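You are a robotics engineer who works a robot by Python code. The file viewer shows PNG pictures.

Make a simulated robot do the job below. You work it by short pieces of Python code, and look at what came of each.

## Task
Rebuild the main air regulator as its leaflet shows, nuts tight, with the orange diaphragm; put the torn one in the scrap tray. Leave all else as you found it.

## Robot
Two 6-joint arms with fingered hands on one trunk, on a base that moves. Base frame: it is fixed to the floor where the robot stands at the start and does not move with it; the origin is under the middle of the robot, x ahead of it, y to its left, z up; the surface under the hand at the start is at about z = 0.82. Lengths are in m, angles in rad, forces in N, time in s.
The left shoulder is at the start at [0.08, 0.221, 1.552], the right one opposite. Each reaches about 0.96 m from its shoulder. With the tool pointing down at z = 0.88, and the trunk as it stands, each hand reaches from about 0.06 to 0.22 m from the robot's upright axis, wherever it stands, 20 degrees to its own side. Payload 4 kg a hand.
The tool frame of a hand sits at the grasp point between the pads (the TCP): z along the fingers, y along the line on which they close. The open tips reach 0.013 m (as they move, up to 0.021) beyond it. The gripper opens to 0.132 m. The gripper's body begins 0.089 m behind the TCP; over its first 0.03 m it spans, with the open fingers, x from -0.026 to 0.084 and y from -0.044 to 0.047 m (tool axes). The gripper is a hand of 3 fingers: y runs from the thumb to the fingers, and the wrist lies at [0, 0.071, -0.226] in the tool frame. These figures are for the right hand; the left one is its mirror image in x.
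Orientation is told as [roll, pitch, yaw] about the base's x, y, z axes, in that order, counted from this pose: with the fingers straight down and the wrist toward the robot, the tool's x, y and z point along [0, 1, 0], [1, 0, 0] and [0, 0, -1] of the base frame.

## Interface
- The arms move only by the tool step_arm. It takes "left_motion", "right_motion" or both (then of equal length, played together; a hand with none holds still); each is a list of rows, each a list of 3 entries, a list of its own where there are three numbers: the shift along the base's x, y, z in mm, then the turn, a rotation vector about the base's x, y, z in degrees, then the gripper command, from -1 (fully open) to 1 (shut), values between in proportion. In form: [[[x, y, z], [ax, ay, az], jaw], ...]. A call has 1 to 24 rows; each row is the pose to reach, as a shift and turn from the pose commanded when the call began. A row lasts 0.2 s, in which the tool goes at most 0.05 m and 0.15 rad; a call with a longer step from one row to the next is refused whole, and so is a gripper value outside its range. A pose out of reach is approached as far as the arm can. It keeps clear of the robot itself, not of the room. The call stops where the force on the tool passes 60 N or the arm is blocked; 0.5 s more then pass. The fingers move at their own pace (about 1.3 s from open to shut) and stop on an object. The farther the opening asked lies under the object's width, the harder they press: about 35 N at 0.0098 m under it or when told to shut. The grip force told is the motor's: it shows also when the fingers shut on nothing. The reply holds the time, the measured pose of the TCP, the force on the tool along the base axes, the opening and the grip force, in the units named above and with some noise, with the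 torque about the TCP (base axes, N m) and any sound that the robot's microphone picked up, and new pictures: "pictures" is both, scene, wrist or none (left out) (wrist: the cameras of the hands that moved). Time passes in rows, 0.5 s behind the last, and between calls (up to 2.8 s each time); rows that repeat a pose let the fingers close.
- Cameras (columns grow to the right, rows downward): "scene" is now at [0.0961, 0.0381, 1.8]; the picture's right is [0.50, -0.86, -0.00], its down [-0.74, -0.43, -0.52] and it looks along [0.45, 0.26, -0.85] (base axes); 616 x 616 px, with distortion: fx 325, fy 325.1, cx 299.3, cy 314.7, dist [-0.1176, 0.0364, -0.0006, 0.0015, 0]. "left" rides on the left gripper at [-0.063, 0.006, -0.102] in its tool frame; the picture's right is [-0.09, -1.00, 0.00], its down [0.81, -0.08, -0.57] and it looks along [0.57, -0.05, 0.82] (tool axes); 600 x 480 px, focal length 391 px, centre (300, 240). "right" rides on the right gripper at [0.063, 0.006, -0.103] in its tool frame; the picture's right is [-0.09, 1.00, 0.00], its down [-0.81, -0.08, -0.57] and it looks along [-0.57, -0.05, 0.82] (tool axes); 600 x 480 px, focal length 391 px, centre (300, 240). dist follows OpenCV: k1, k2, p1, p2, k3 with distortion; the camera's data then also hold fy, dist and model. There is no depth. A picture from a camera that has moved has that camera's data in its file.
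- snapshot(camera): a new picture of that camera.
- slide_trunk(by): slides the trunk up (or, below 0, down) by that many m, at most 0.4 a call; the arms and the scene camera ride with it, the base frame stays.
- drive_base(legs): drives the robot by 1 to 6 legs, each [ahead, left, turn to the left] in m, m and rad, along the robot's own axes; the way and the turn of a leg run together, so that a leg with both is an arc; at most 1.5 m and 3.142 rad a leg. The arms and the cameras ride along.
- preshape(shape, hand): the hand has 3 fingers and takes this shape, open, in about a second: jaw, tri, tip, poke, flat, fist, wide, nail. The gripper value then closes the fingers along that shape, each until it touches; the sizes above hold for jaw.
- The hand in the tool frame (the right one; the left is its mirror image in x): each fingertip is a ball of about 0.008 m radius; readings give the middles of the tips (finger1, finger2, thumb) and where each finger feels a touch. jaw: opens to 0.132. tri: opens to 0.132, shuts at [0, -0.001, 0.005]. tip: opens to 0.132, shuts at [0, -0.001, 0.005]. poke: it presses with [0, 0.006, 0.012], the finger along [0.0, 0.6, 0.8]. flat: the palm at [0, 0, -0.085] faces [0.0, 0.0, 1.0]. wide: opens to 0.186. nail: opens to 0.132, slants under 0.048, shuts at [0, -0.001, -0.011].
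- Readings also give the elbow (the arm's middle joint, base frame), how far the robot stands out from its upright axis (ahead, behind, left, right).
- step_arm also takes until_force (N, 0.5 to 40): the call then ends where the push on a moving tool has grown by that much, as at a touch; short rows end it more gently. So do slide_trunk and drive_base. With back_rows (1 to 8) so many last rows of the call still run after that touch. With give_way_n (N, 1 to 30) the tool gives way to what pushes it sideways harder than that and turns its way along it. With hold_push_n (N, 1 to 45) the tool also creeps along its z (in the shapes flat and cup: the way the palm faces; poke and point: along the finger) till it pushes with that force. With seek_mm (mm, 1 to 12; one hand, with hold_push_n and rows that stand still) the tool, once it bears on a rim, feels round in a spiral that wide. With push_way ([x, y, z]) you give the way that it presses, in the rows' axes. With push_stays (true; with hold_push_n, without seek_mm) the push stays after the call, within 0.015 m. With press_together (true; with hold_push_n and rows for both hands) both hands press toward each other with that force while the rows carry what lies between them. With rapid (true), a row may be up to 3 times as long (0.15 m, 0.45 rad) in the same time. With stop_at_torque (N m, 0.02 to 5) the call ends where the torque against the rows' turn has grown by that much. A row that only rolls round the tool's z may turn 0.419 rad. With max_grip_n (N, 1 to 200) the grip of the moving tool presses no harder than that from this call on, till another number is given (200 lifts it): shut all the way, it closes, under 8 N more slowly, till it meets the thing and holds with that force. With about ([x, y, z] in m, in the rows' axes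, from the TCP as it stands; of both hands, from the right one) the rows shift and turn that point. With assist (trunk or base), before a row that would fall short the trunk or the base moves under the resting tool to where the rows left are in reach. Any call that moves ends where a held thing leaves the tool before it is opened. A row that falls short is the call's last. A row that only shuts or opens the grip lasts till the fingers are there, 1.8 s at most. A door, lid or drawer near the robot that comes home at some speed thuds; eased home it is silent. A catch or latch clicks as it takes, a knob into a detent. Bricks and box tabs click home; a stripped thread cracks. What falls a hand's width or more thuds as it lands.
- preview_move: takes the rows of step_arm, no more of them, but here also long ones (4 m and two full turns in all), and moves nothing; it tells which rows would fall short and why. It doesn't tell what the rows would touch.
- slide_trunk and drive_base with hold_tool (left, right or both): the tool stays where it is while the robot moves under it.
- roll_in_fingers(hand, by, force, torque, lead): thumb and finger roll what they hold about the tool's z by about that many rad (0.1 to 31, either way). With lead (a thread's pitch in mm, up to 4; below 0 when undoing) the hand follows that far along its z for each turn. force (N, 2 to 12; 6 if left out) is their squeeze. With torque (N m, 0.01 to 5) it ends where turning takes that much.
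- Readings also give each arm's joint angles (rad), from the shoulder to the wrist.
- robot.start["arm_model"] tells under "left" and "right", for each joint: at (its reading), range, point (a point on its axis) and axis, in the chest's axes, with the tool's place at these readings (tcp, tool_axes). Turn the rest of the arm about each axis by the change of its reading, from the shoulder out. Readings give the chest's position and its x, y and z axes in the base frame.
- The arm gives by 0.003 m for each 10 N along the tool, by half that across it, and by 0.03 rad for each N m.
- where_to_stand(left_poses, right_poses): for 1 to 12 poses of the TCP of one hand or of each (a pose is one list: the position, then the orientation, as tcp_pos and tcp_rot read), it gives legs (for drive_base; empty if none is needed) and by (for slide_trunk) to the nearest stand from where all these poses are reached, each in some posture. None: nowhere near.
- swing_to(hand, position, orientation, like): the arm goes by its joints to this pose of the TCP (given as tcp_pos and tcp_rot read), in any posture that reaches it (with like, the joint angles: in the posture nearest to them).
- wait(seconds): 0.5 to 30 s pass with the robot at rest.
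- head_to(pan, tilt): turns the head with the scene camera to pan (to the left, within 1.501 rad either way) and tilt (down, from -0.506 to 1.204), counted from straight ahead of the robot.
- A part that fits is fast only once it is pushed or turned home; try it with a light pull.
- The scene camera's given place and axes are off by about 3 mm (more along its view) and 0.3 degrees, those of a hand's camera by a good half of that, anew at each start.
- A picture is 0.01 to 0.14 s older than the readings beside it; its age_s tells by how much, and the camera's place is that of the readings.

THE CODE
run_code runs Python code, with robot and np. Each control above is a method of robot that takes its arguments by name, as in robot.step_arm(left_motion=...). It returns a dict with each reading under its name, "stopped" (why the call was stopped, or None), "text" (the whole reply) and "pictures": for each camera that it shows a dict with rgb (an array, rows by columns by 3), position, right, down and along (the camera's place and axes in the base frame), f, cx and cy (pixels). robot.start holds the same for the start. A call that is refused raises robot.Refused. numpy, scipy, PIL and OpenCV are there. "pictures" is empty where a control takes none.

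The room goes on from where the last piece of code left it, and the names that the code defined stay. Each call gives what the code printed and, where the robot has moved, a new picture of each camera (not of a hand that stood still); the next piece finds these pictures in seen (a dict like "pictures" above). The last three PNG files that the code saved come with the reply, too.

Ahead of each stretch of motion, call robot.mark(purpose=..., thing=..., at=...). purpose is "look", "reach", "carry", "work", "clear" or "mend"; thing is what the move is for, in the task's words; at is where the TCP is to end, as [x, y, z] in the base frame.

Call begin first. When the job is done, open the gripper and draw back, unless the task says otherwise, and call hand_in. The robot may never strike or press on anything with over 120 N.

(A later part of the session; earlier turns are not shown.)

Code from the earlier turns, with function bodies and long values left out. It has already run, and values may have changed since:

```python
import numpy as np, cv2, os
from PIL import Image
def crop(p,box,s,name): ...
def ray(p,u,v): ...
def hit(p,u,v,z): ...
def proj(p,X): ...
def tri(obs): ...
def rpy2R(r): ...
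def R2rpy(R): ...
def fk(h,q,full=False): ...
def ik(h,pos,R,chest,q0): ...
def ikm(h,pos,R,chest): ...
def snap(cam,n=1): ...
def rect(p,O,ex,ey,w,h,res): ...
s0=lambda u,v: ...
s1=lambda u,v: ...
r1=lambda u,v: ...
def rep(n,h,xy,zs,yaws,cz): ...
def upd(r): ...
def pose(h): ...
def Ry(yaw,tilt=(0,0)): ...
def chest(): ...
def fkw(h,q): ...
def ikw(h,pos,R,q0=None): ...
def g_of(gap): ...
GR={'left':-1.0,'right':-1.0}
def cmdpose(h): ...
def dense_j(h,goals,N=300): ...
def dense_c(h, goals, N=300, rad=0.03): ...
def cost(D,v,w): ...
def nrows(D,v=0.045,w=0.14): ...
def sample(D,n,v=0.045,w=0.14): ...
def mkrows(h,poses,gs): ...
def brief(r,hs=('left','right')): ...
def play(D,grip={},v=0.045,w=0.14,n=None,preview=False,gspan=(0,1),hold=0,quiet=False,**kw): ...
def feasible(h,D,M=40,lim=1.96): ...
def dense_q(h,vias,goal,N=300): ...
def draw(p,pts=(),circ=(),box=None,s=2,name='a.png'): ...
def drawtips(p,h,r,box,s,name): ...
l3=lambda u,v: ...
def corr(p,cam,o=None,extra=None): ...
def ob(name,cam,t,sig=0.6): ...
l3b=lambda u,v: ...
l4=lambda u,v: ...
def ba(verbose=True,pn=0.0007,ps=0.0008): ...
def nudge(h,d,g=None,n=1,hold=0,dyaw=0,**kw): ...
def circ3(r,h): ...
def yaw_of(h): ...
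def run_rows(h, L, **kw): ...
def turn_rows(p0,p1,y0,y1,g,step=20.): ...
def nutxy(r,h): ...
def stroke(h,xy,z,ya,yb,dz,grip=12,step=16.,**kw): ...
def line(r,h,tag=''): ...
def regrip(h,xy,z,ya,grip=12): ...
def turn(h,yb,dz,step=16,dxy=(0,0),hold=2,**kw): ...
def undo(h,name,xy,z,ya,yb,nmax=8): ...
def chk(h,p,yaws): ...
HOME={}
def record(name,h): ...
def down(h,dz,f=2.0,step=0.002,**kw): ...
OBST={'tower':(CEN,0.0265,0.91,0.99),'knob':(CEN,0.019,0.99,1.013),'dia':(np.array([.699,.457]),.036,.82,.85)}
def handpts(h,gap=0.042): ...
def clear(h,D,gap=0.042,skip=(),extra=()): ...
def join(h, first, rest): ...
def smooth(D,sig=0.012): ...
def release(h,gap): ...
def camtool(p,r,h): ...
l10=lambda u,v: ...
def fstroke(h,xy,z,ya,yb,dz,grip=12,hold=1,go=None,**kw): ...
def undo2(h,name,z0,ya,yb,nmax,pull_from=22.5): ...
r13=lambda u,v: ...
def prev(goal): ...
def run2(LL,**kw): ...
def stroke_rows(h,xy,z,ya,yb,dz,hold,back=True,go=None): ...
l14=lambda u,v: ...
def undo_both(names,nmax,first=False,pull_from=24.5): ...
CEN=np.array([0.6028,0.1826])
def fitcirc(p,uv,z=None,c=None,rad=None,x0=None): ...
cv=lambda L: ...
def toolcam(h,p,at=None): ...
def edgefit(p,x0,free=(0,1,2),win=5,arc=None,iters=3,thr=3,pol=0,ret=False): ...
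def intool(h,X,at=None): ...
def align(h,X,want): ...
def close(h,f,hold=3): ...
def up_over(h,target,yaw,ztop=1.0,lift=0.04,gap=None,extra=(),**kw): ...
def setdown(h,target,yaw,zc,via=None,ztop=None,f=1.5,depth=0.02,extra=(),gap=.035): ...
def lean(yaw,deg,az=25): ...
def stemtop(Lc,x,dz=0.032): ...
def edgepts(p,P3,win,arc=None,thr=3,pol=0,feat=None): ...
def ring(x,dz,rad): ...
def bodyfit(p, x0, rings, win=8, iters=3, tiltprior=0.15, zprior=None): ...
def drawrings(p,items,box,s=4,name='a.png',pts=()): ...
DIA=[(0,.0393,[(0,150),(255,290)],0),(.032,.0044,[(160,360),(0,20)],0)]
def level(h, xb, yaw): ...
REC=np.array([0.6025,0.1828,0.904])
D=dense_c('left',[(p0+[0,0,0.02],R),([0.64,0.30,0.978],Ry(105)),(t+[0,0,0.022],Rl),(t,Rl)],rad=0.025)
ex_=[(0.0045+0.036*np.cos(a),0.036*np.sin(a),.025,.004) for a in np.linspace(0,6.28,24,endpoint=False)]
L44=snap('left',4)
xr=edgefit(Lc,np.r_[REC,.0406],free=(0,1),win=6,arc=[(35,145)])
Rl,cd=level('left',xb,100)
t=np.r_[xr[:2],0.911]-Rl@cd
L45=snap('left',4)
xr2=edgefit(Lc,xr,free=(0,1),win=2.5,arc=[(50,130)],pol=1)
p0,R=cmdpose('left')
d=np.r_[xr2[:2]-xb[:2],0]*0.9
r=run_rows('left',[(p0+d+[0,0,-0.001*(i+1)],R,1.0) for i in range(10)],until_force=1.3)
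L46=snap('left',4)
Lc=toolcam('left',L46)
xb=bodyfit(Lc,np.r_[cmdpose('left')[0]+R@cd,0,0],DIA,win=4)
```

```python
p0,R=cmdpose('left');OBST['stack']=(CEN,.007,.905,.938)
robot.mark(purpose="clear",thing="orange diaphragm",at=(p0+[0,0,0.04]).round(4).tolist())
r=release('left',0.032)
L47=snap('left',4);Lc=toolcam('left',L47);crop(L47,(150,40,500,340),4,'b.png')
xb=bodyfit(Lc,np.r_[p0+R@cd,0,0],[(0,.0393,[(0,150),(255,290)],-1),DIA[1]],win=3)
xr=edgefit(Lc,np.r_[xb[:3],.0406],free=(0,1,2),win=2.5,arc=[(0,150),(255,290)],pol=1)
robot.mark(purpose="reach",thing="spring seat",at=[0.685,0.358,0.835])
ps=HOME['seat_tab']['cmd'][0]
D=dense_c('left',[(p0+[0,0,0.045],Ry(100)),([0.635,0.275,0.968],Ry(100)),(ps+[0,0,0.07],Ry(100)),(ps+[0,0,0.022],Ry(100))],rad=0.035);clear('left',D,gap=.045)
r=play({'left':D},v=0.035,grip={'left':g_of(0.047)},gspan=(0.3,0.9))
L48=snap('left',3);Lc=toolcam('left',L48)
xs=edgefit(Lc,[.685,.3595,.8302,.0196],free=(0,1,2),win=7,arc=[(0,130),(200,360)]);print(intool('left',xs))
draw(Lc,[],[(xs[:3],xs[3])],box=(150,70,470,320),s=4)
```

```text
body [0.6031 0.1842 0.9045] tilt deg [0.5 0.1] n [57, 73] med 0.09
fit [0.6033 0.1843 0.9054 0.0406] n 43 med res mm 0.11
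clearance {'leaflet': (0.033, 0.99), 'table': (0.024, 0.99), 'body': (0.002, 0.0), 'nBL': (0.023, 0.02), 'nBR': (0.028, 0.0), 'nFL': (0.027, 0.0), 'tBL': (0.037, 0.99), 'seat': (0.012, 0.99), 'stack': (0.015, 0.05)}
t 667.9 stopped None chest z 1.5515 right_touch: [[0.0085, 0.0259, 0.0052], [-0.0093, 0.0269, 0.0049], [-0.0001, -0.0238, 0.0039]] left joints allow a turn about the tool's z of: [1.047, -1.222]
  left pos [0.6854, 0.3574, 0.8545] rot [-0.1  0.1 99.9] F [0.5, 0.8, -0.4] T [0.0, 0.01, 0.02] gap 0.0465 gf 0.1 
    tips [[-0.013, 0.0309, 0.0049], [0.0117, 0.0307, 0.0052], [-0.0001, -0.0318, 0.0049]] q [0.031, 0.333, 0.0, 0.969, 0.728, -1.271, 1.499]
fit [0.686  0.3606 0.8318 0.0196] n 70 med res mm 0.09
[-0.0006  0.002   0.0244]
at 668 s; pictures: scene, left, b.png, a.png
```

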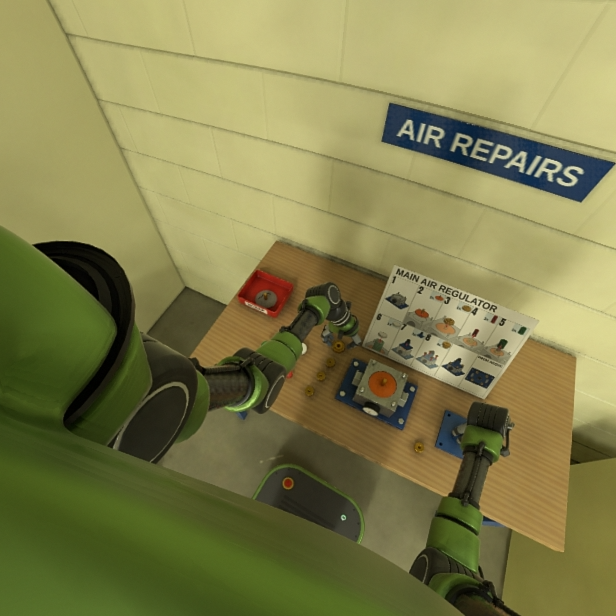

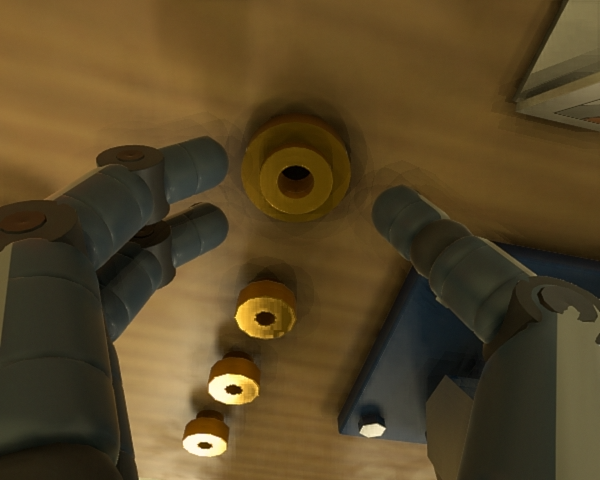

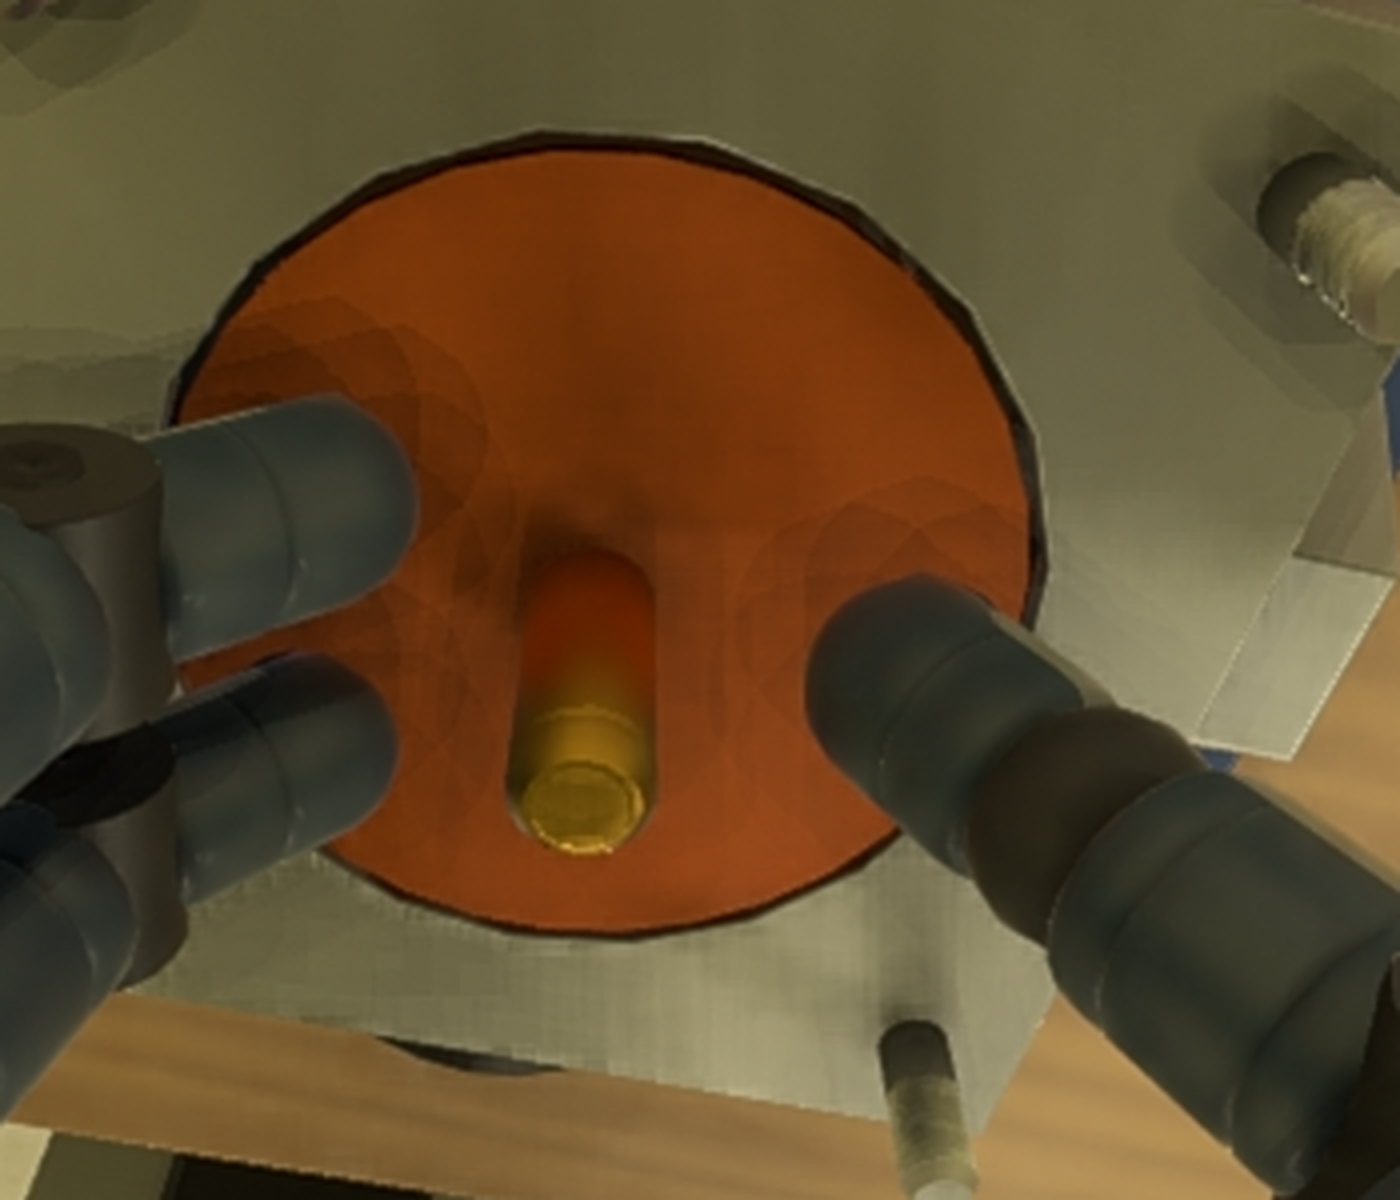

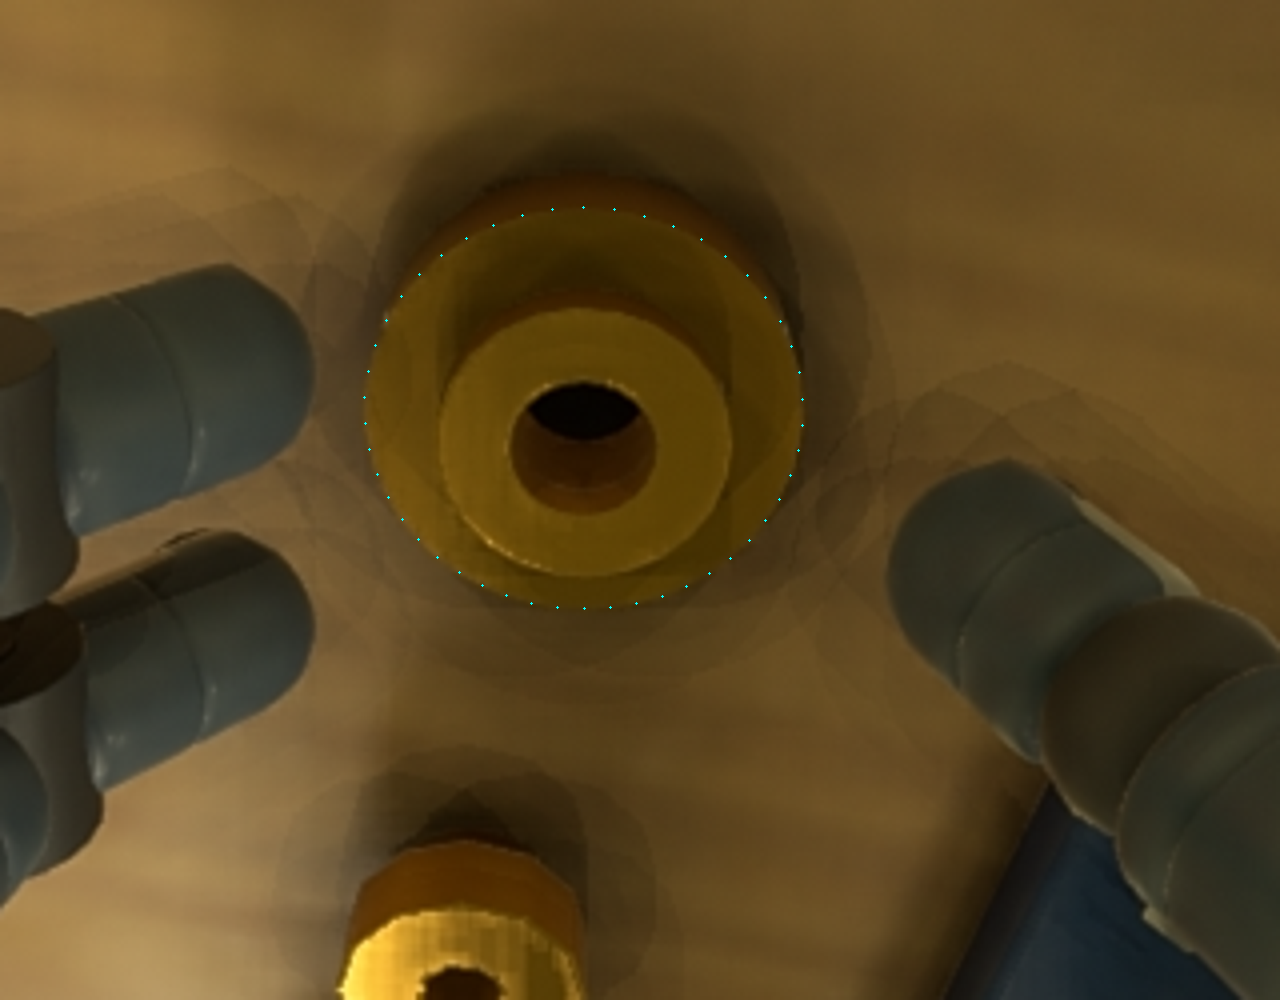

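```python
print(HOME.keys())
print(cmdpose('left'), cmdpose('right'), GR)
```

```text
dict_keys(['FL_off', 'FL_tab', 'BR_off', 'BR_tab', 'BL_off', 'FR_off', 'BL_tab', 'FR_tab', 'bon_home', 'bon_28', 'bon_92', 'bon_tab', 'cap_home', 'cap_tab', 'green_home', 'green_up', 'green_tab', 'red_home', 'red_up', 'red_tab', 'seat_home', 'seat_up', 'seat_tab', 'dia_home'])
(array([0.6857, 0.3585, 0.8562]), array([[-0.9848, -0.1736,  0.    ],
       [-0.1736,  0.9848,  0.    ],
       [ 0.    ,  0.    , -1.    ]])) (array([ 0.5985, -0.0902,  0.8837]), array([[-0.6688, -0.7434,  0.    ],
       [-0.7434,  0.6688,  0.    ],
       [ 0.    ,  0.    , -1.    ]])) {'left': np.float64(0.28787878787878796), 'right': np.float64(1.0)}
at 668 s; pictures: none, as the robot has not moved
```

```python
for k in ['seat_home','seat_up','seat_tab','dia_home','red_home','red_up','red_tab','green_home','green_up','green_tab','cap_home','cap_tab','bon_home','bon_28','bon_92']:
    v=HOME[k];print(k,v['cmd'][0].round(4),np.degrees(R2rpy(v['cmd'][1])).round(1),v['meas'][0],v.get('x'), 'gap',v['r'][('right' if k.startswith('bon') else 'left')+'_finger_gap'])
pl=snap('left',3);ps=snap('scene',2)
cl=toolcam('left',pl)
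draw(cl,circ=[(xs[:3],xs[3])],s=1.5,name='a.png')
Image.fromarray(HOME['seat_tab']['pic']['rgb']).resize((900,720),Image.BICUBIC).save('b.png')
Image.fromarray(ps['rgb']).resize((1232,1232),Image.BICUBIC).save('c.png')
print(xs,intool('left',xs))
```

```text
seat_home [0.6027 0.1814 0.9164] [  0.    0.  100.3] [0.6041 0.1822 0.9181] [0.0006 0.0014 0.004 ] gap 0.0334
seat_up [0.6027 0.1814 0.9684] [  0.    0.  100.3] [0.6018 0.1822 0.9703] None gap 0.0332
seat_tab [0.6857 0.3585 0.8342] [ 0.2  0.1 99.8] [0.6856 0.3586 0.8344] None gap 0.0444
dia_home [0.602  0.1794 0.9285] [  0.   0. 100.] [0.6023 0.1793 0.9295] [-0.0013  0.0043  0.0247] gap 0.0007
red_home [0.6053 0.1813 0.9552] [  0.   0. 100.] [0.6028 0.1813 0.9538] [ 0.0006  0.0036 -0.0099] gap 0.0143
red_up [0.6053 0.1813 1.0002] [  0.   0. 100.] [0.6054 0.1825 0.9988] None gap 0.0149
red_tab [0.5203 0.4495 0.8545] [ 0.2 -0.2 99.9] [0.5203 0.4495 0.8546] None gap 0.0311
green_home [0.602  0.1828 0.9565] [  0.   0. 100.] [0.603  0.1818 0.9559] [-0.0025  0.0026 -0.0102] gap 0.0323
green_up [0.602  0.1828 1.0235] [  0.   0. 100.] [0.6019 0.1831 1.0218] None gap 0.0324
green_tab [0.5511 0.5497 0.8617] [-0.1  0.1 99.8] [0.5511 0.5495 0.8619] None gap 0.0463
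cap_home [0.6033 0.1813 0.9745] [  0.   0. 100.] [0.6017 0.183  0.9756] [-0.0005  0.0019  0.0012] gap 0.0326
cap_tab [0.614  0.4617 0.8407] [  0.   -0.1 100.3] [0.6131 0.4613 0.8392] [0.0002 0.0017 0.0014] gap 0.0457
bon_home [0.6034 0.1828 0.97  ] [  0.   0. 138.] [0.6034 0.1818 0.9675] None gap 0.0451
bon_28 [0.6034 0.1828 0.998 ] [  0.   0. 138.] [0.6026 0.1835 0.9972] None gap 0.0451
bon_92 [0.6034 0.1828 1.062 ] [  0.   0. 138.] [0.6034 0.1818 1.0609] None gap 0.0451
[0.686  0.3606 0.8318 0.0196] [-0.0006  0.002   0.0244]
at 668 s; pictures: a.png, b.png, c.png
```

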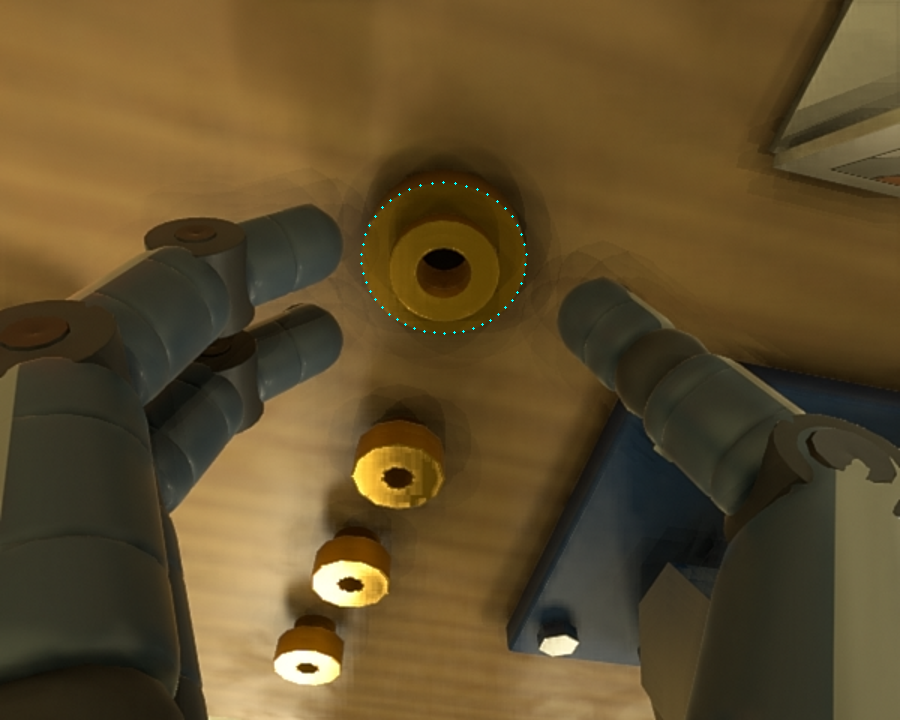

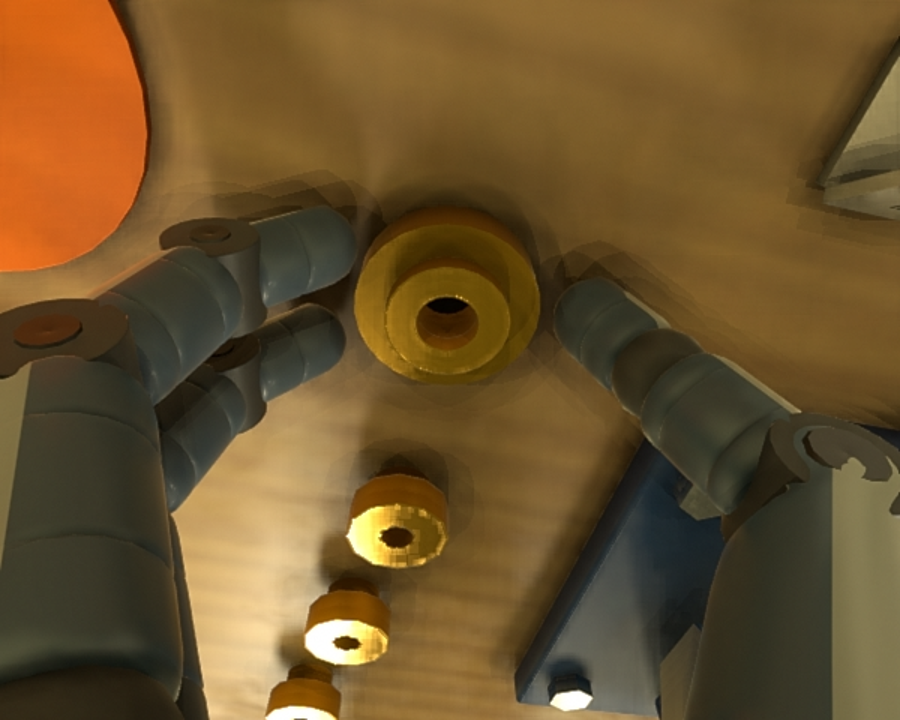

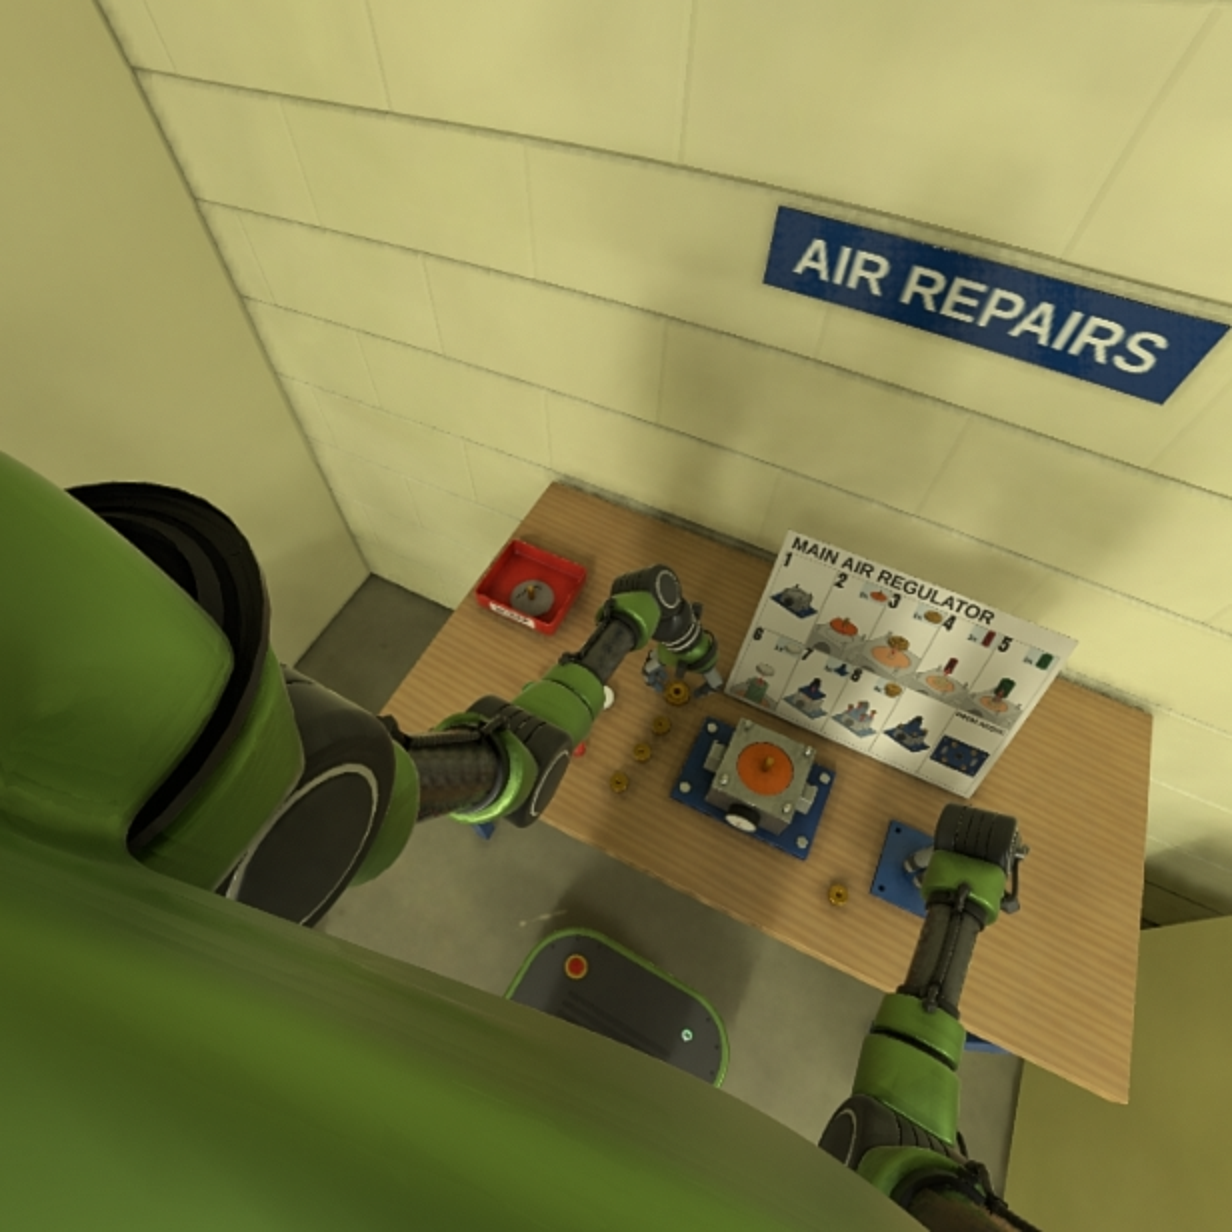

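```python
t=align('left',xs,[0,0.0015,0.003]);print(t)
robot.mark(purpose='reach',thing='spring seat',at=[float(t[0]),float(t[1]),0.8345])
p0,R=cmdpose('left');g=GR['left']
L=[(np.r_[t[:2],z],R,g) for z in [0.850,0.844,0.840,0.8375,0.836,0.8348]]
r=run_rows('left',L,until_force=4);brief(r,['left'])
r=close('left',8)
pl=snap('left',3);cl=toolcam('left',pl)
x=edgefit(cl,xs,free=(0,1,2),win=5)
print(intool('left',x))
draw(cl,circ=[(x[:3],x[3])],box=(150,100,450,340),s=3,name='a.png')
```

```text
[0.6862 0.3591 0.8348]
t 669.9 stopped None chest z 1.5515 left_touch: [None, [0.0141, 0.0312, 0.0146], [0.0038, -0.0352, 0.014]] right_touch: [[0.0088, 0.0261, 0.0058], [-0.0087, 0.0268, 0.0048], [-0.0002, -0.0249, 0.0041]] left joints allow a turn about the tool's z of: [0.698, -1.222]
  left pos [0.6852, 0.3584, 0.8344] rot [-0.2  0.1 99.9] F [-0.3, 0.6, 1.4] T [-0.01, 0.0, 0.01] gap 0.0465 gf 0.1 
    tips [[-0.013, 0.0309, 0.0049], [0.0117, 0.0307, 0.0052], [-0.0001, -0.0318, 0.0049]] q [0.033, 0.372, 0.0, 0.843, 0.749, -1.206, 1.435]
grip t671.1  pos [0.6847, 0.3586, 0.8341] err [-1.5 -0.5 -0.7] rot [-0.1  0.1 99.9] Fm [0.38, -0.09, 1.83] T [0.06, 0.01, 0.0] gf 7.3 nut [0.682  0.3601] c [2.4 2. ] rad 25.7
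   touch [[-0.0093, 0.0178, 0.0056], [0.0112, 0.0197, 0.0061], [0.0008, -0.0181, 0.0031]] gap 0.0335
fit [0.6854 0.3606 0.8311 0.0196] n 72 med res mm 0.08
[0.0005 0.0017 0.0037]
at 671 s; pictures: scene, left, a.png
```

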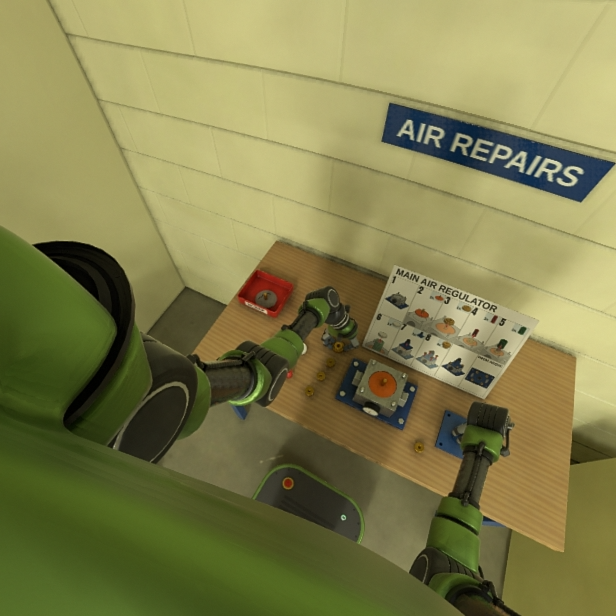

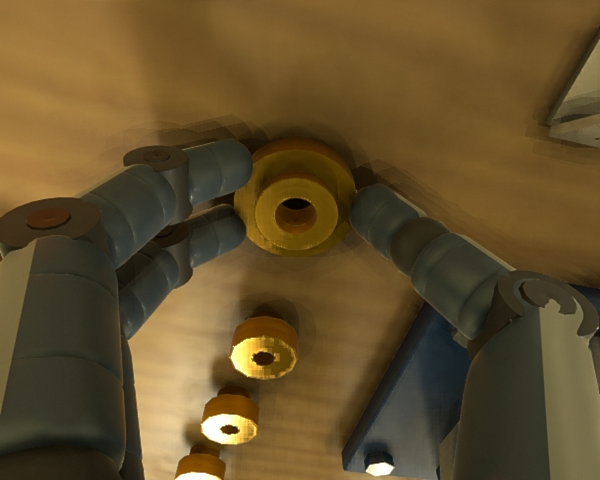

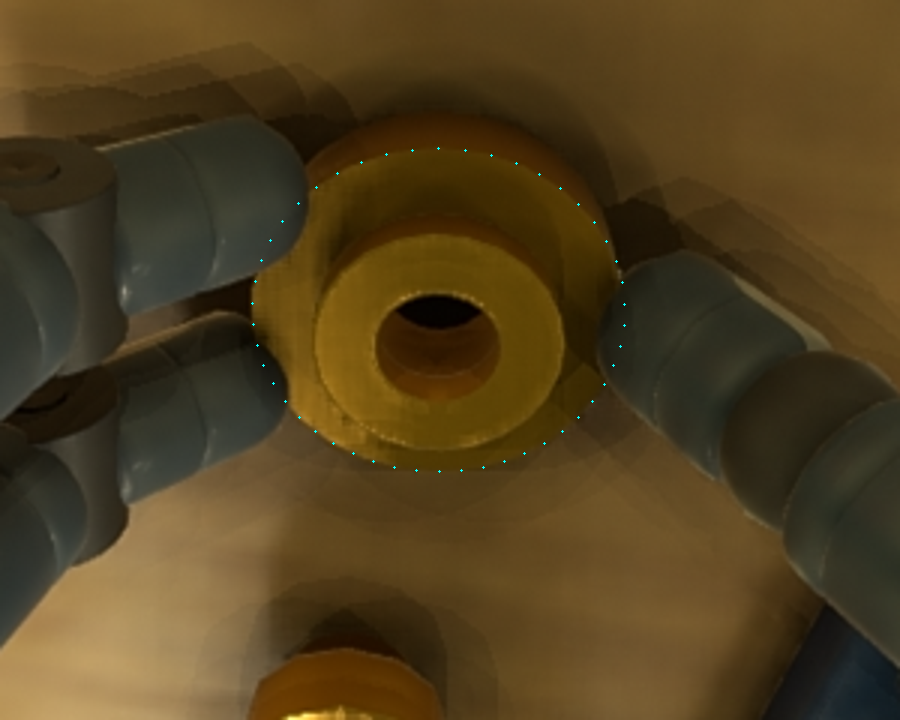

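```python
robot.mark(purpose='carry',thing='spring seat',at=[0.6027,0.1818,0.9165])
OBST.pop('seat',None)
p0,R=cmdpose('left')
tgt=np.array([0.6027,0.1818,0.9684])
W=[(p0+[0,0,0.035],R),(np.array([0.655,0.30,0.955]),Ry(100)),(np.array([0.615,0.21,0.975]),Ry(100)),(tgt,Ry(100))]
D=dense_c('left',W,rad=0.035);clear('left',D,gap=0.034,extra=np.array([[0,0.0017,0.009,0.012]]))
r=play({'left':D},v=0.035,hold=1)
pl=snap('left',3);cl=toolcam('left',pl)
x=edgefit(cl,np.r_[cmdpose('left')[0]+cmdpose('left')[1]@np.array([0.0005,0.0017,0.0037]),0.0196],free=(0,1,2),win=4);xin=intool('left',x);print(xin)
xr=edgefit(cl,[0.6033,0.1843,0.9045,0.0406],free=(0,1),win=6,pol=1)
draw(cl,circ=[(x[:3],x[3]),(xr[:3],xr[3])],box=(150,0,450,300),s=3,name='a.png')
crop(HOME['seat_up']['pic'],(150,0,450,300),3,'b.png')
```

```text
clearance {'leaflet': (0.03, 0.0), 'table': (-0.006, 0.0), 'body': (0.033, 0.73), 'nBL': (0.024, 0.63), 'tBL': (0.033, 0.0), 'stack': (0.01, 0.99)}
t 673.9 stopped None chest z 1.5517 left_touch: [[-0.0085, 0.0173, 0.0048], [0.0101, 0.0196, 0.0053], [0.0009, -0.0178, 0.0044]] right_touch: [[0.0095, 0.0259, 0.0045], [-0.0097, 0.0272, 0.0053], [-0.0001, -0.0254, 0.0045]] left joints allow a turn about the tool's z of: [1.222, -0.698]
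  left pos [0.6021, 0.1796, 0.9683] rot [-0.2 -0.1 99.9] F [0.7, 0.9, -1.4] T [0.0, -0.02, 0.0] gap 0.033 gf 8.0 
    tips [[-0.0118, 0.0234, 0.0052], [0.0126, 0.0256, 0.0049], [0.0001, -0.0236, 0.0037]] q [-0.387, 0.122, 0.0, 1.59, 0.59, -1.333, 2.103]
fit [0.6017 0.1834 0.9643 0.0196] n 73 med res mm 0.08
[0.0007 0.0017 0.0041]
fit [0.6028 0.1846 0.9045 0.0406] n 63 med res mm 0.17
at 674 s; pictures: scene, left, a.png, b.png
```

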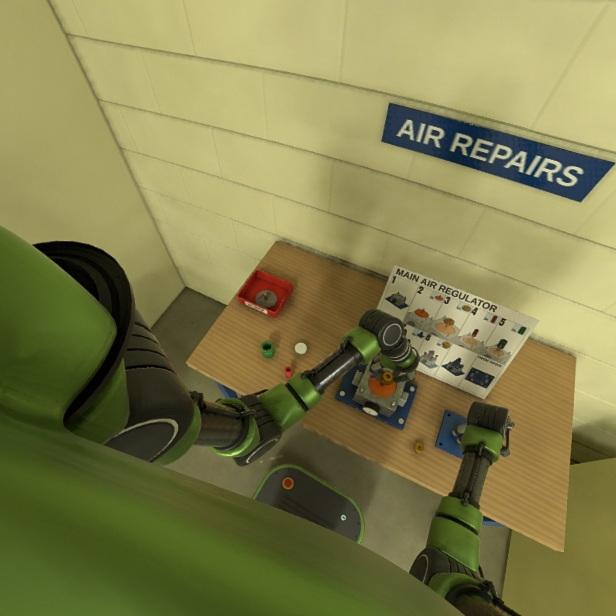

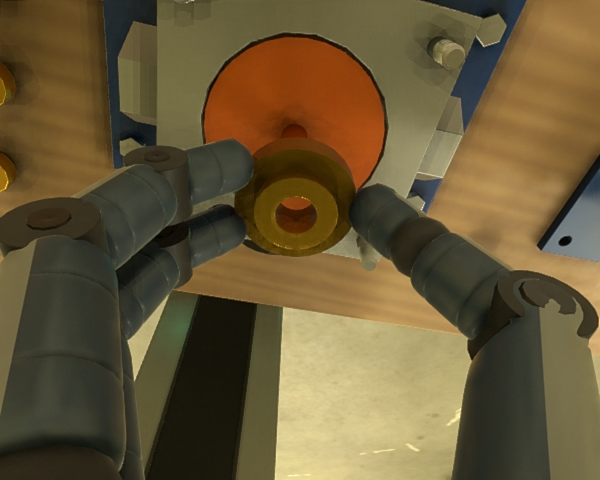

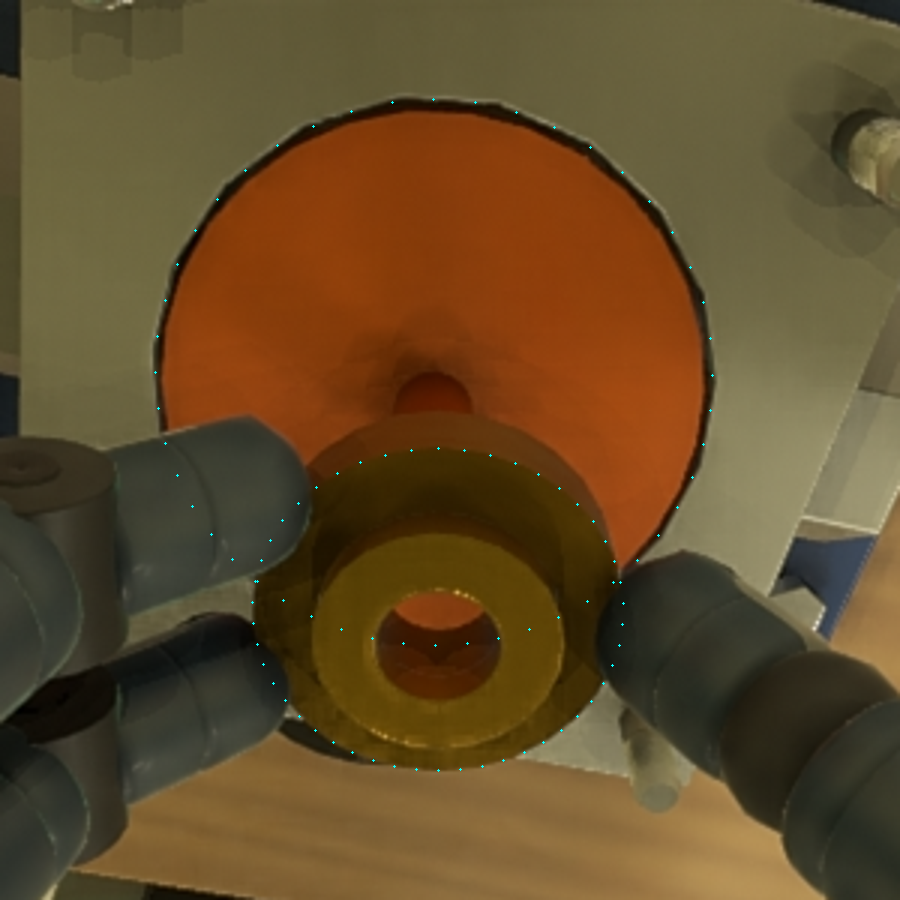

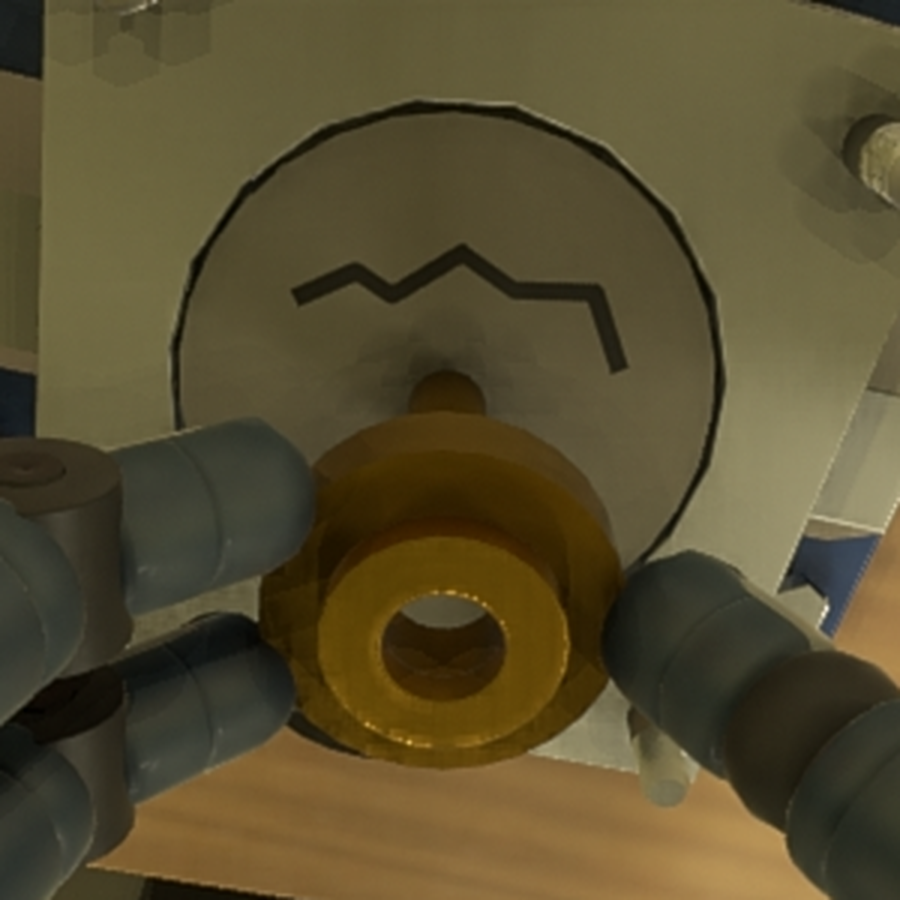

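```python
H=HOME['seat_up'];c0=toolcam('left',H['pic'],at=H['cmd'])
x0=edgefit(c0,np.r_[H['cmd'][0]+H['cmd'][1]@np.array([0.0006,0.0014,0.004]),0.0196],free=(0,1,2),win=4)
xr0=edgefit(c0,[0.6033,0.1830,0.9045,0.0406],free=(0,1),win=6,pol=1)
print('then: recess-seat',(xr0-x0)[:2]*1000,' now',(xr-x)[:2]*1000)
d=((xr-x)[:2]-0.5*(xr0-x0)[:2]);print(d)
p0,R=cmdpose('left');xy=p0[:2]+d;print(xy)
L=[(np.r_[xy,z],R,1.0) for z in [0.962,0.957]]
r=run_rows('left',L+[L[-1]]);line(r,'left')
pl=snap('left',3);cl=toolcam('left',pl)
x=edgefit(cl,np.r_[cmdpose('left')[0]+cmdpose('left')[1]@xin,0.0196],free=(0,1,2),win=4)
xr=edgefit(cl,[0.6033,0.1843,0.9045,0.0406],free=(0,1),win=6,pol=1)
print('now',(xr-x)[:2]*1000)
draw(cl,circ=[(x[:3],x[3]),(xr[:3],xr[3])],box=(150,0,450,300),s=3,name='a.png')
```

```text
fit [0.6014 0.1823 0.9635 0.0196] n 77 med res mm 0.09
fit [0.6029 0.1824 0.9045 0.0406] n 59 med res mm 0.21
then: recess-seat [1.494  0.1437]  now [1.0669 1.1991]
[0.0003 0.0011]
[0.603  0.1829]
 t674.7  pos [0.6022, 0.1814, 0.9569] err [-0.8 -1.5 -0.1] rot [ -0.1   0.1 100. ] Fm None T [-0.03, 0.01, 0.03] gf 8.1 nut [0.5995 0.1829] c [2.4 2. ] rad 25.7
fit [0.602  0.1844 0.9527 0.0196] n 76 med res mm 0.08
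fit [0.6027 0.1845 0.9045 0.0406] n 56 med res mm 0.1
now [0.6667 0.0938]
at 675 s; pictures: scene, left, a.png
```

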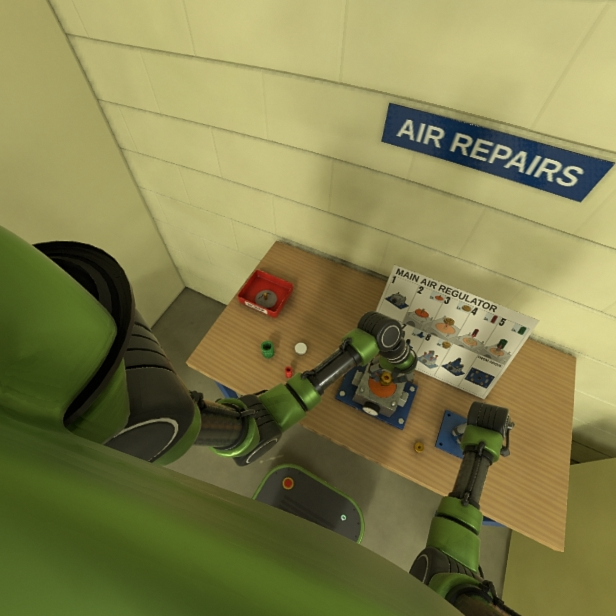

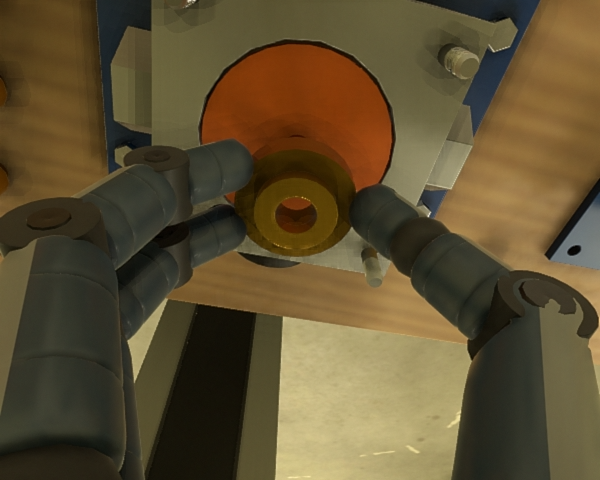

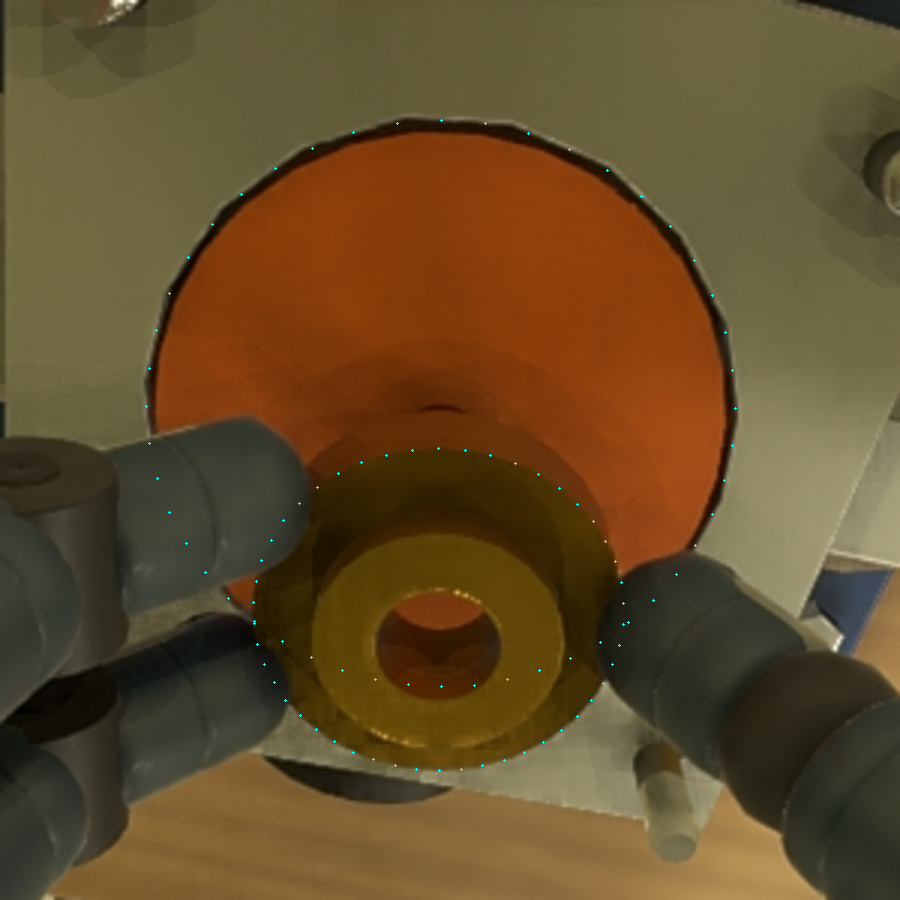

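```python
r=down('left',-0.0415,f=2.5,step=0.003)
pl=snap('left',3);cl=toolcam('left',pl)
x=edgefit(cl,np.r_[cmdpose('left')[0]+cmdpose('left')[1]@xin,0.0196],free=(0,1,2),win=4);print(intool('left',x))
crop(pl,(150,50,450,350),3,'a.png');crop(HOME['seat_home']['pic'],(150,50,450,350),3,'b.png')
```

```text
t 678.3 stopped stopped in row 14 (left hand): the force on the tool changed by as much as was asked; the commanded pose now lies on the row's line, as far along as the tool got chest z 1.5517 left_touch: [[-0.0085, 0.0182, 0.0057], [0.01, 0.0194, 0.0052], [0.0012, -0.0181, 0.0045]] right_touch: [[0.0096, 0.026, 0.0047], [-0.0087, 0.0266, 0.0047], [-0.0003, -0.0258, 0.0044]] left joints allow a turn about the tool's z of: [1.571, -0.698] stopped in row 14 (left hand): the force on the tool changed by as much as was asked; the commanded pose now lies on the row's line, as far along as the tool got
  left pos [0.603, 0.1826, 0.9182] rot [-0.2  0.1 99.9] F [0.1, 0.8, -0.4] T [0.01, 0.0, 0.0] gap 0.0336 gf 8.2 
    tips [[-0.0118, 0.0234, 0.0052], [0.0126, 0.0256, 0.0049], [0.0001, -0.0236, 0.0037]] q [-0.382, 0.127, 0.0, 1.438, 0.618, -1.216, 2.011]
fit [0.602  0.1842 0.9144 0.0196] n 65 med res mm 0.08
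[0.0007 0.0017 0.0038]
at 678 s; pictures: scene, left, a.png, b.png
```

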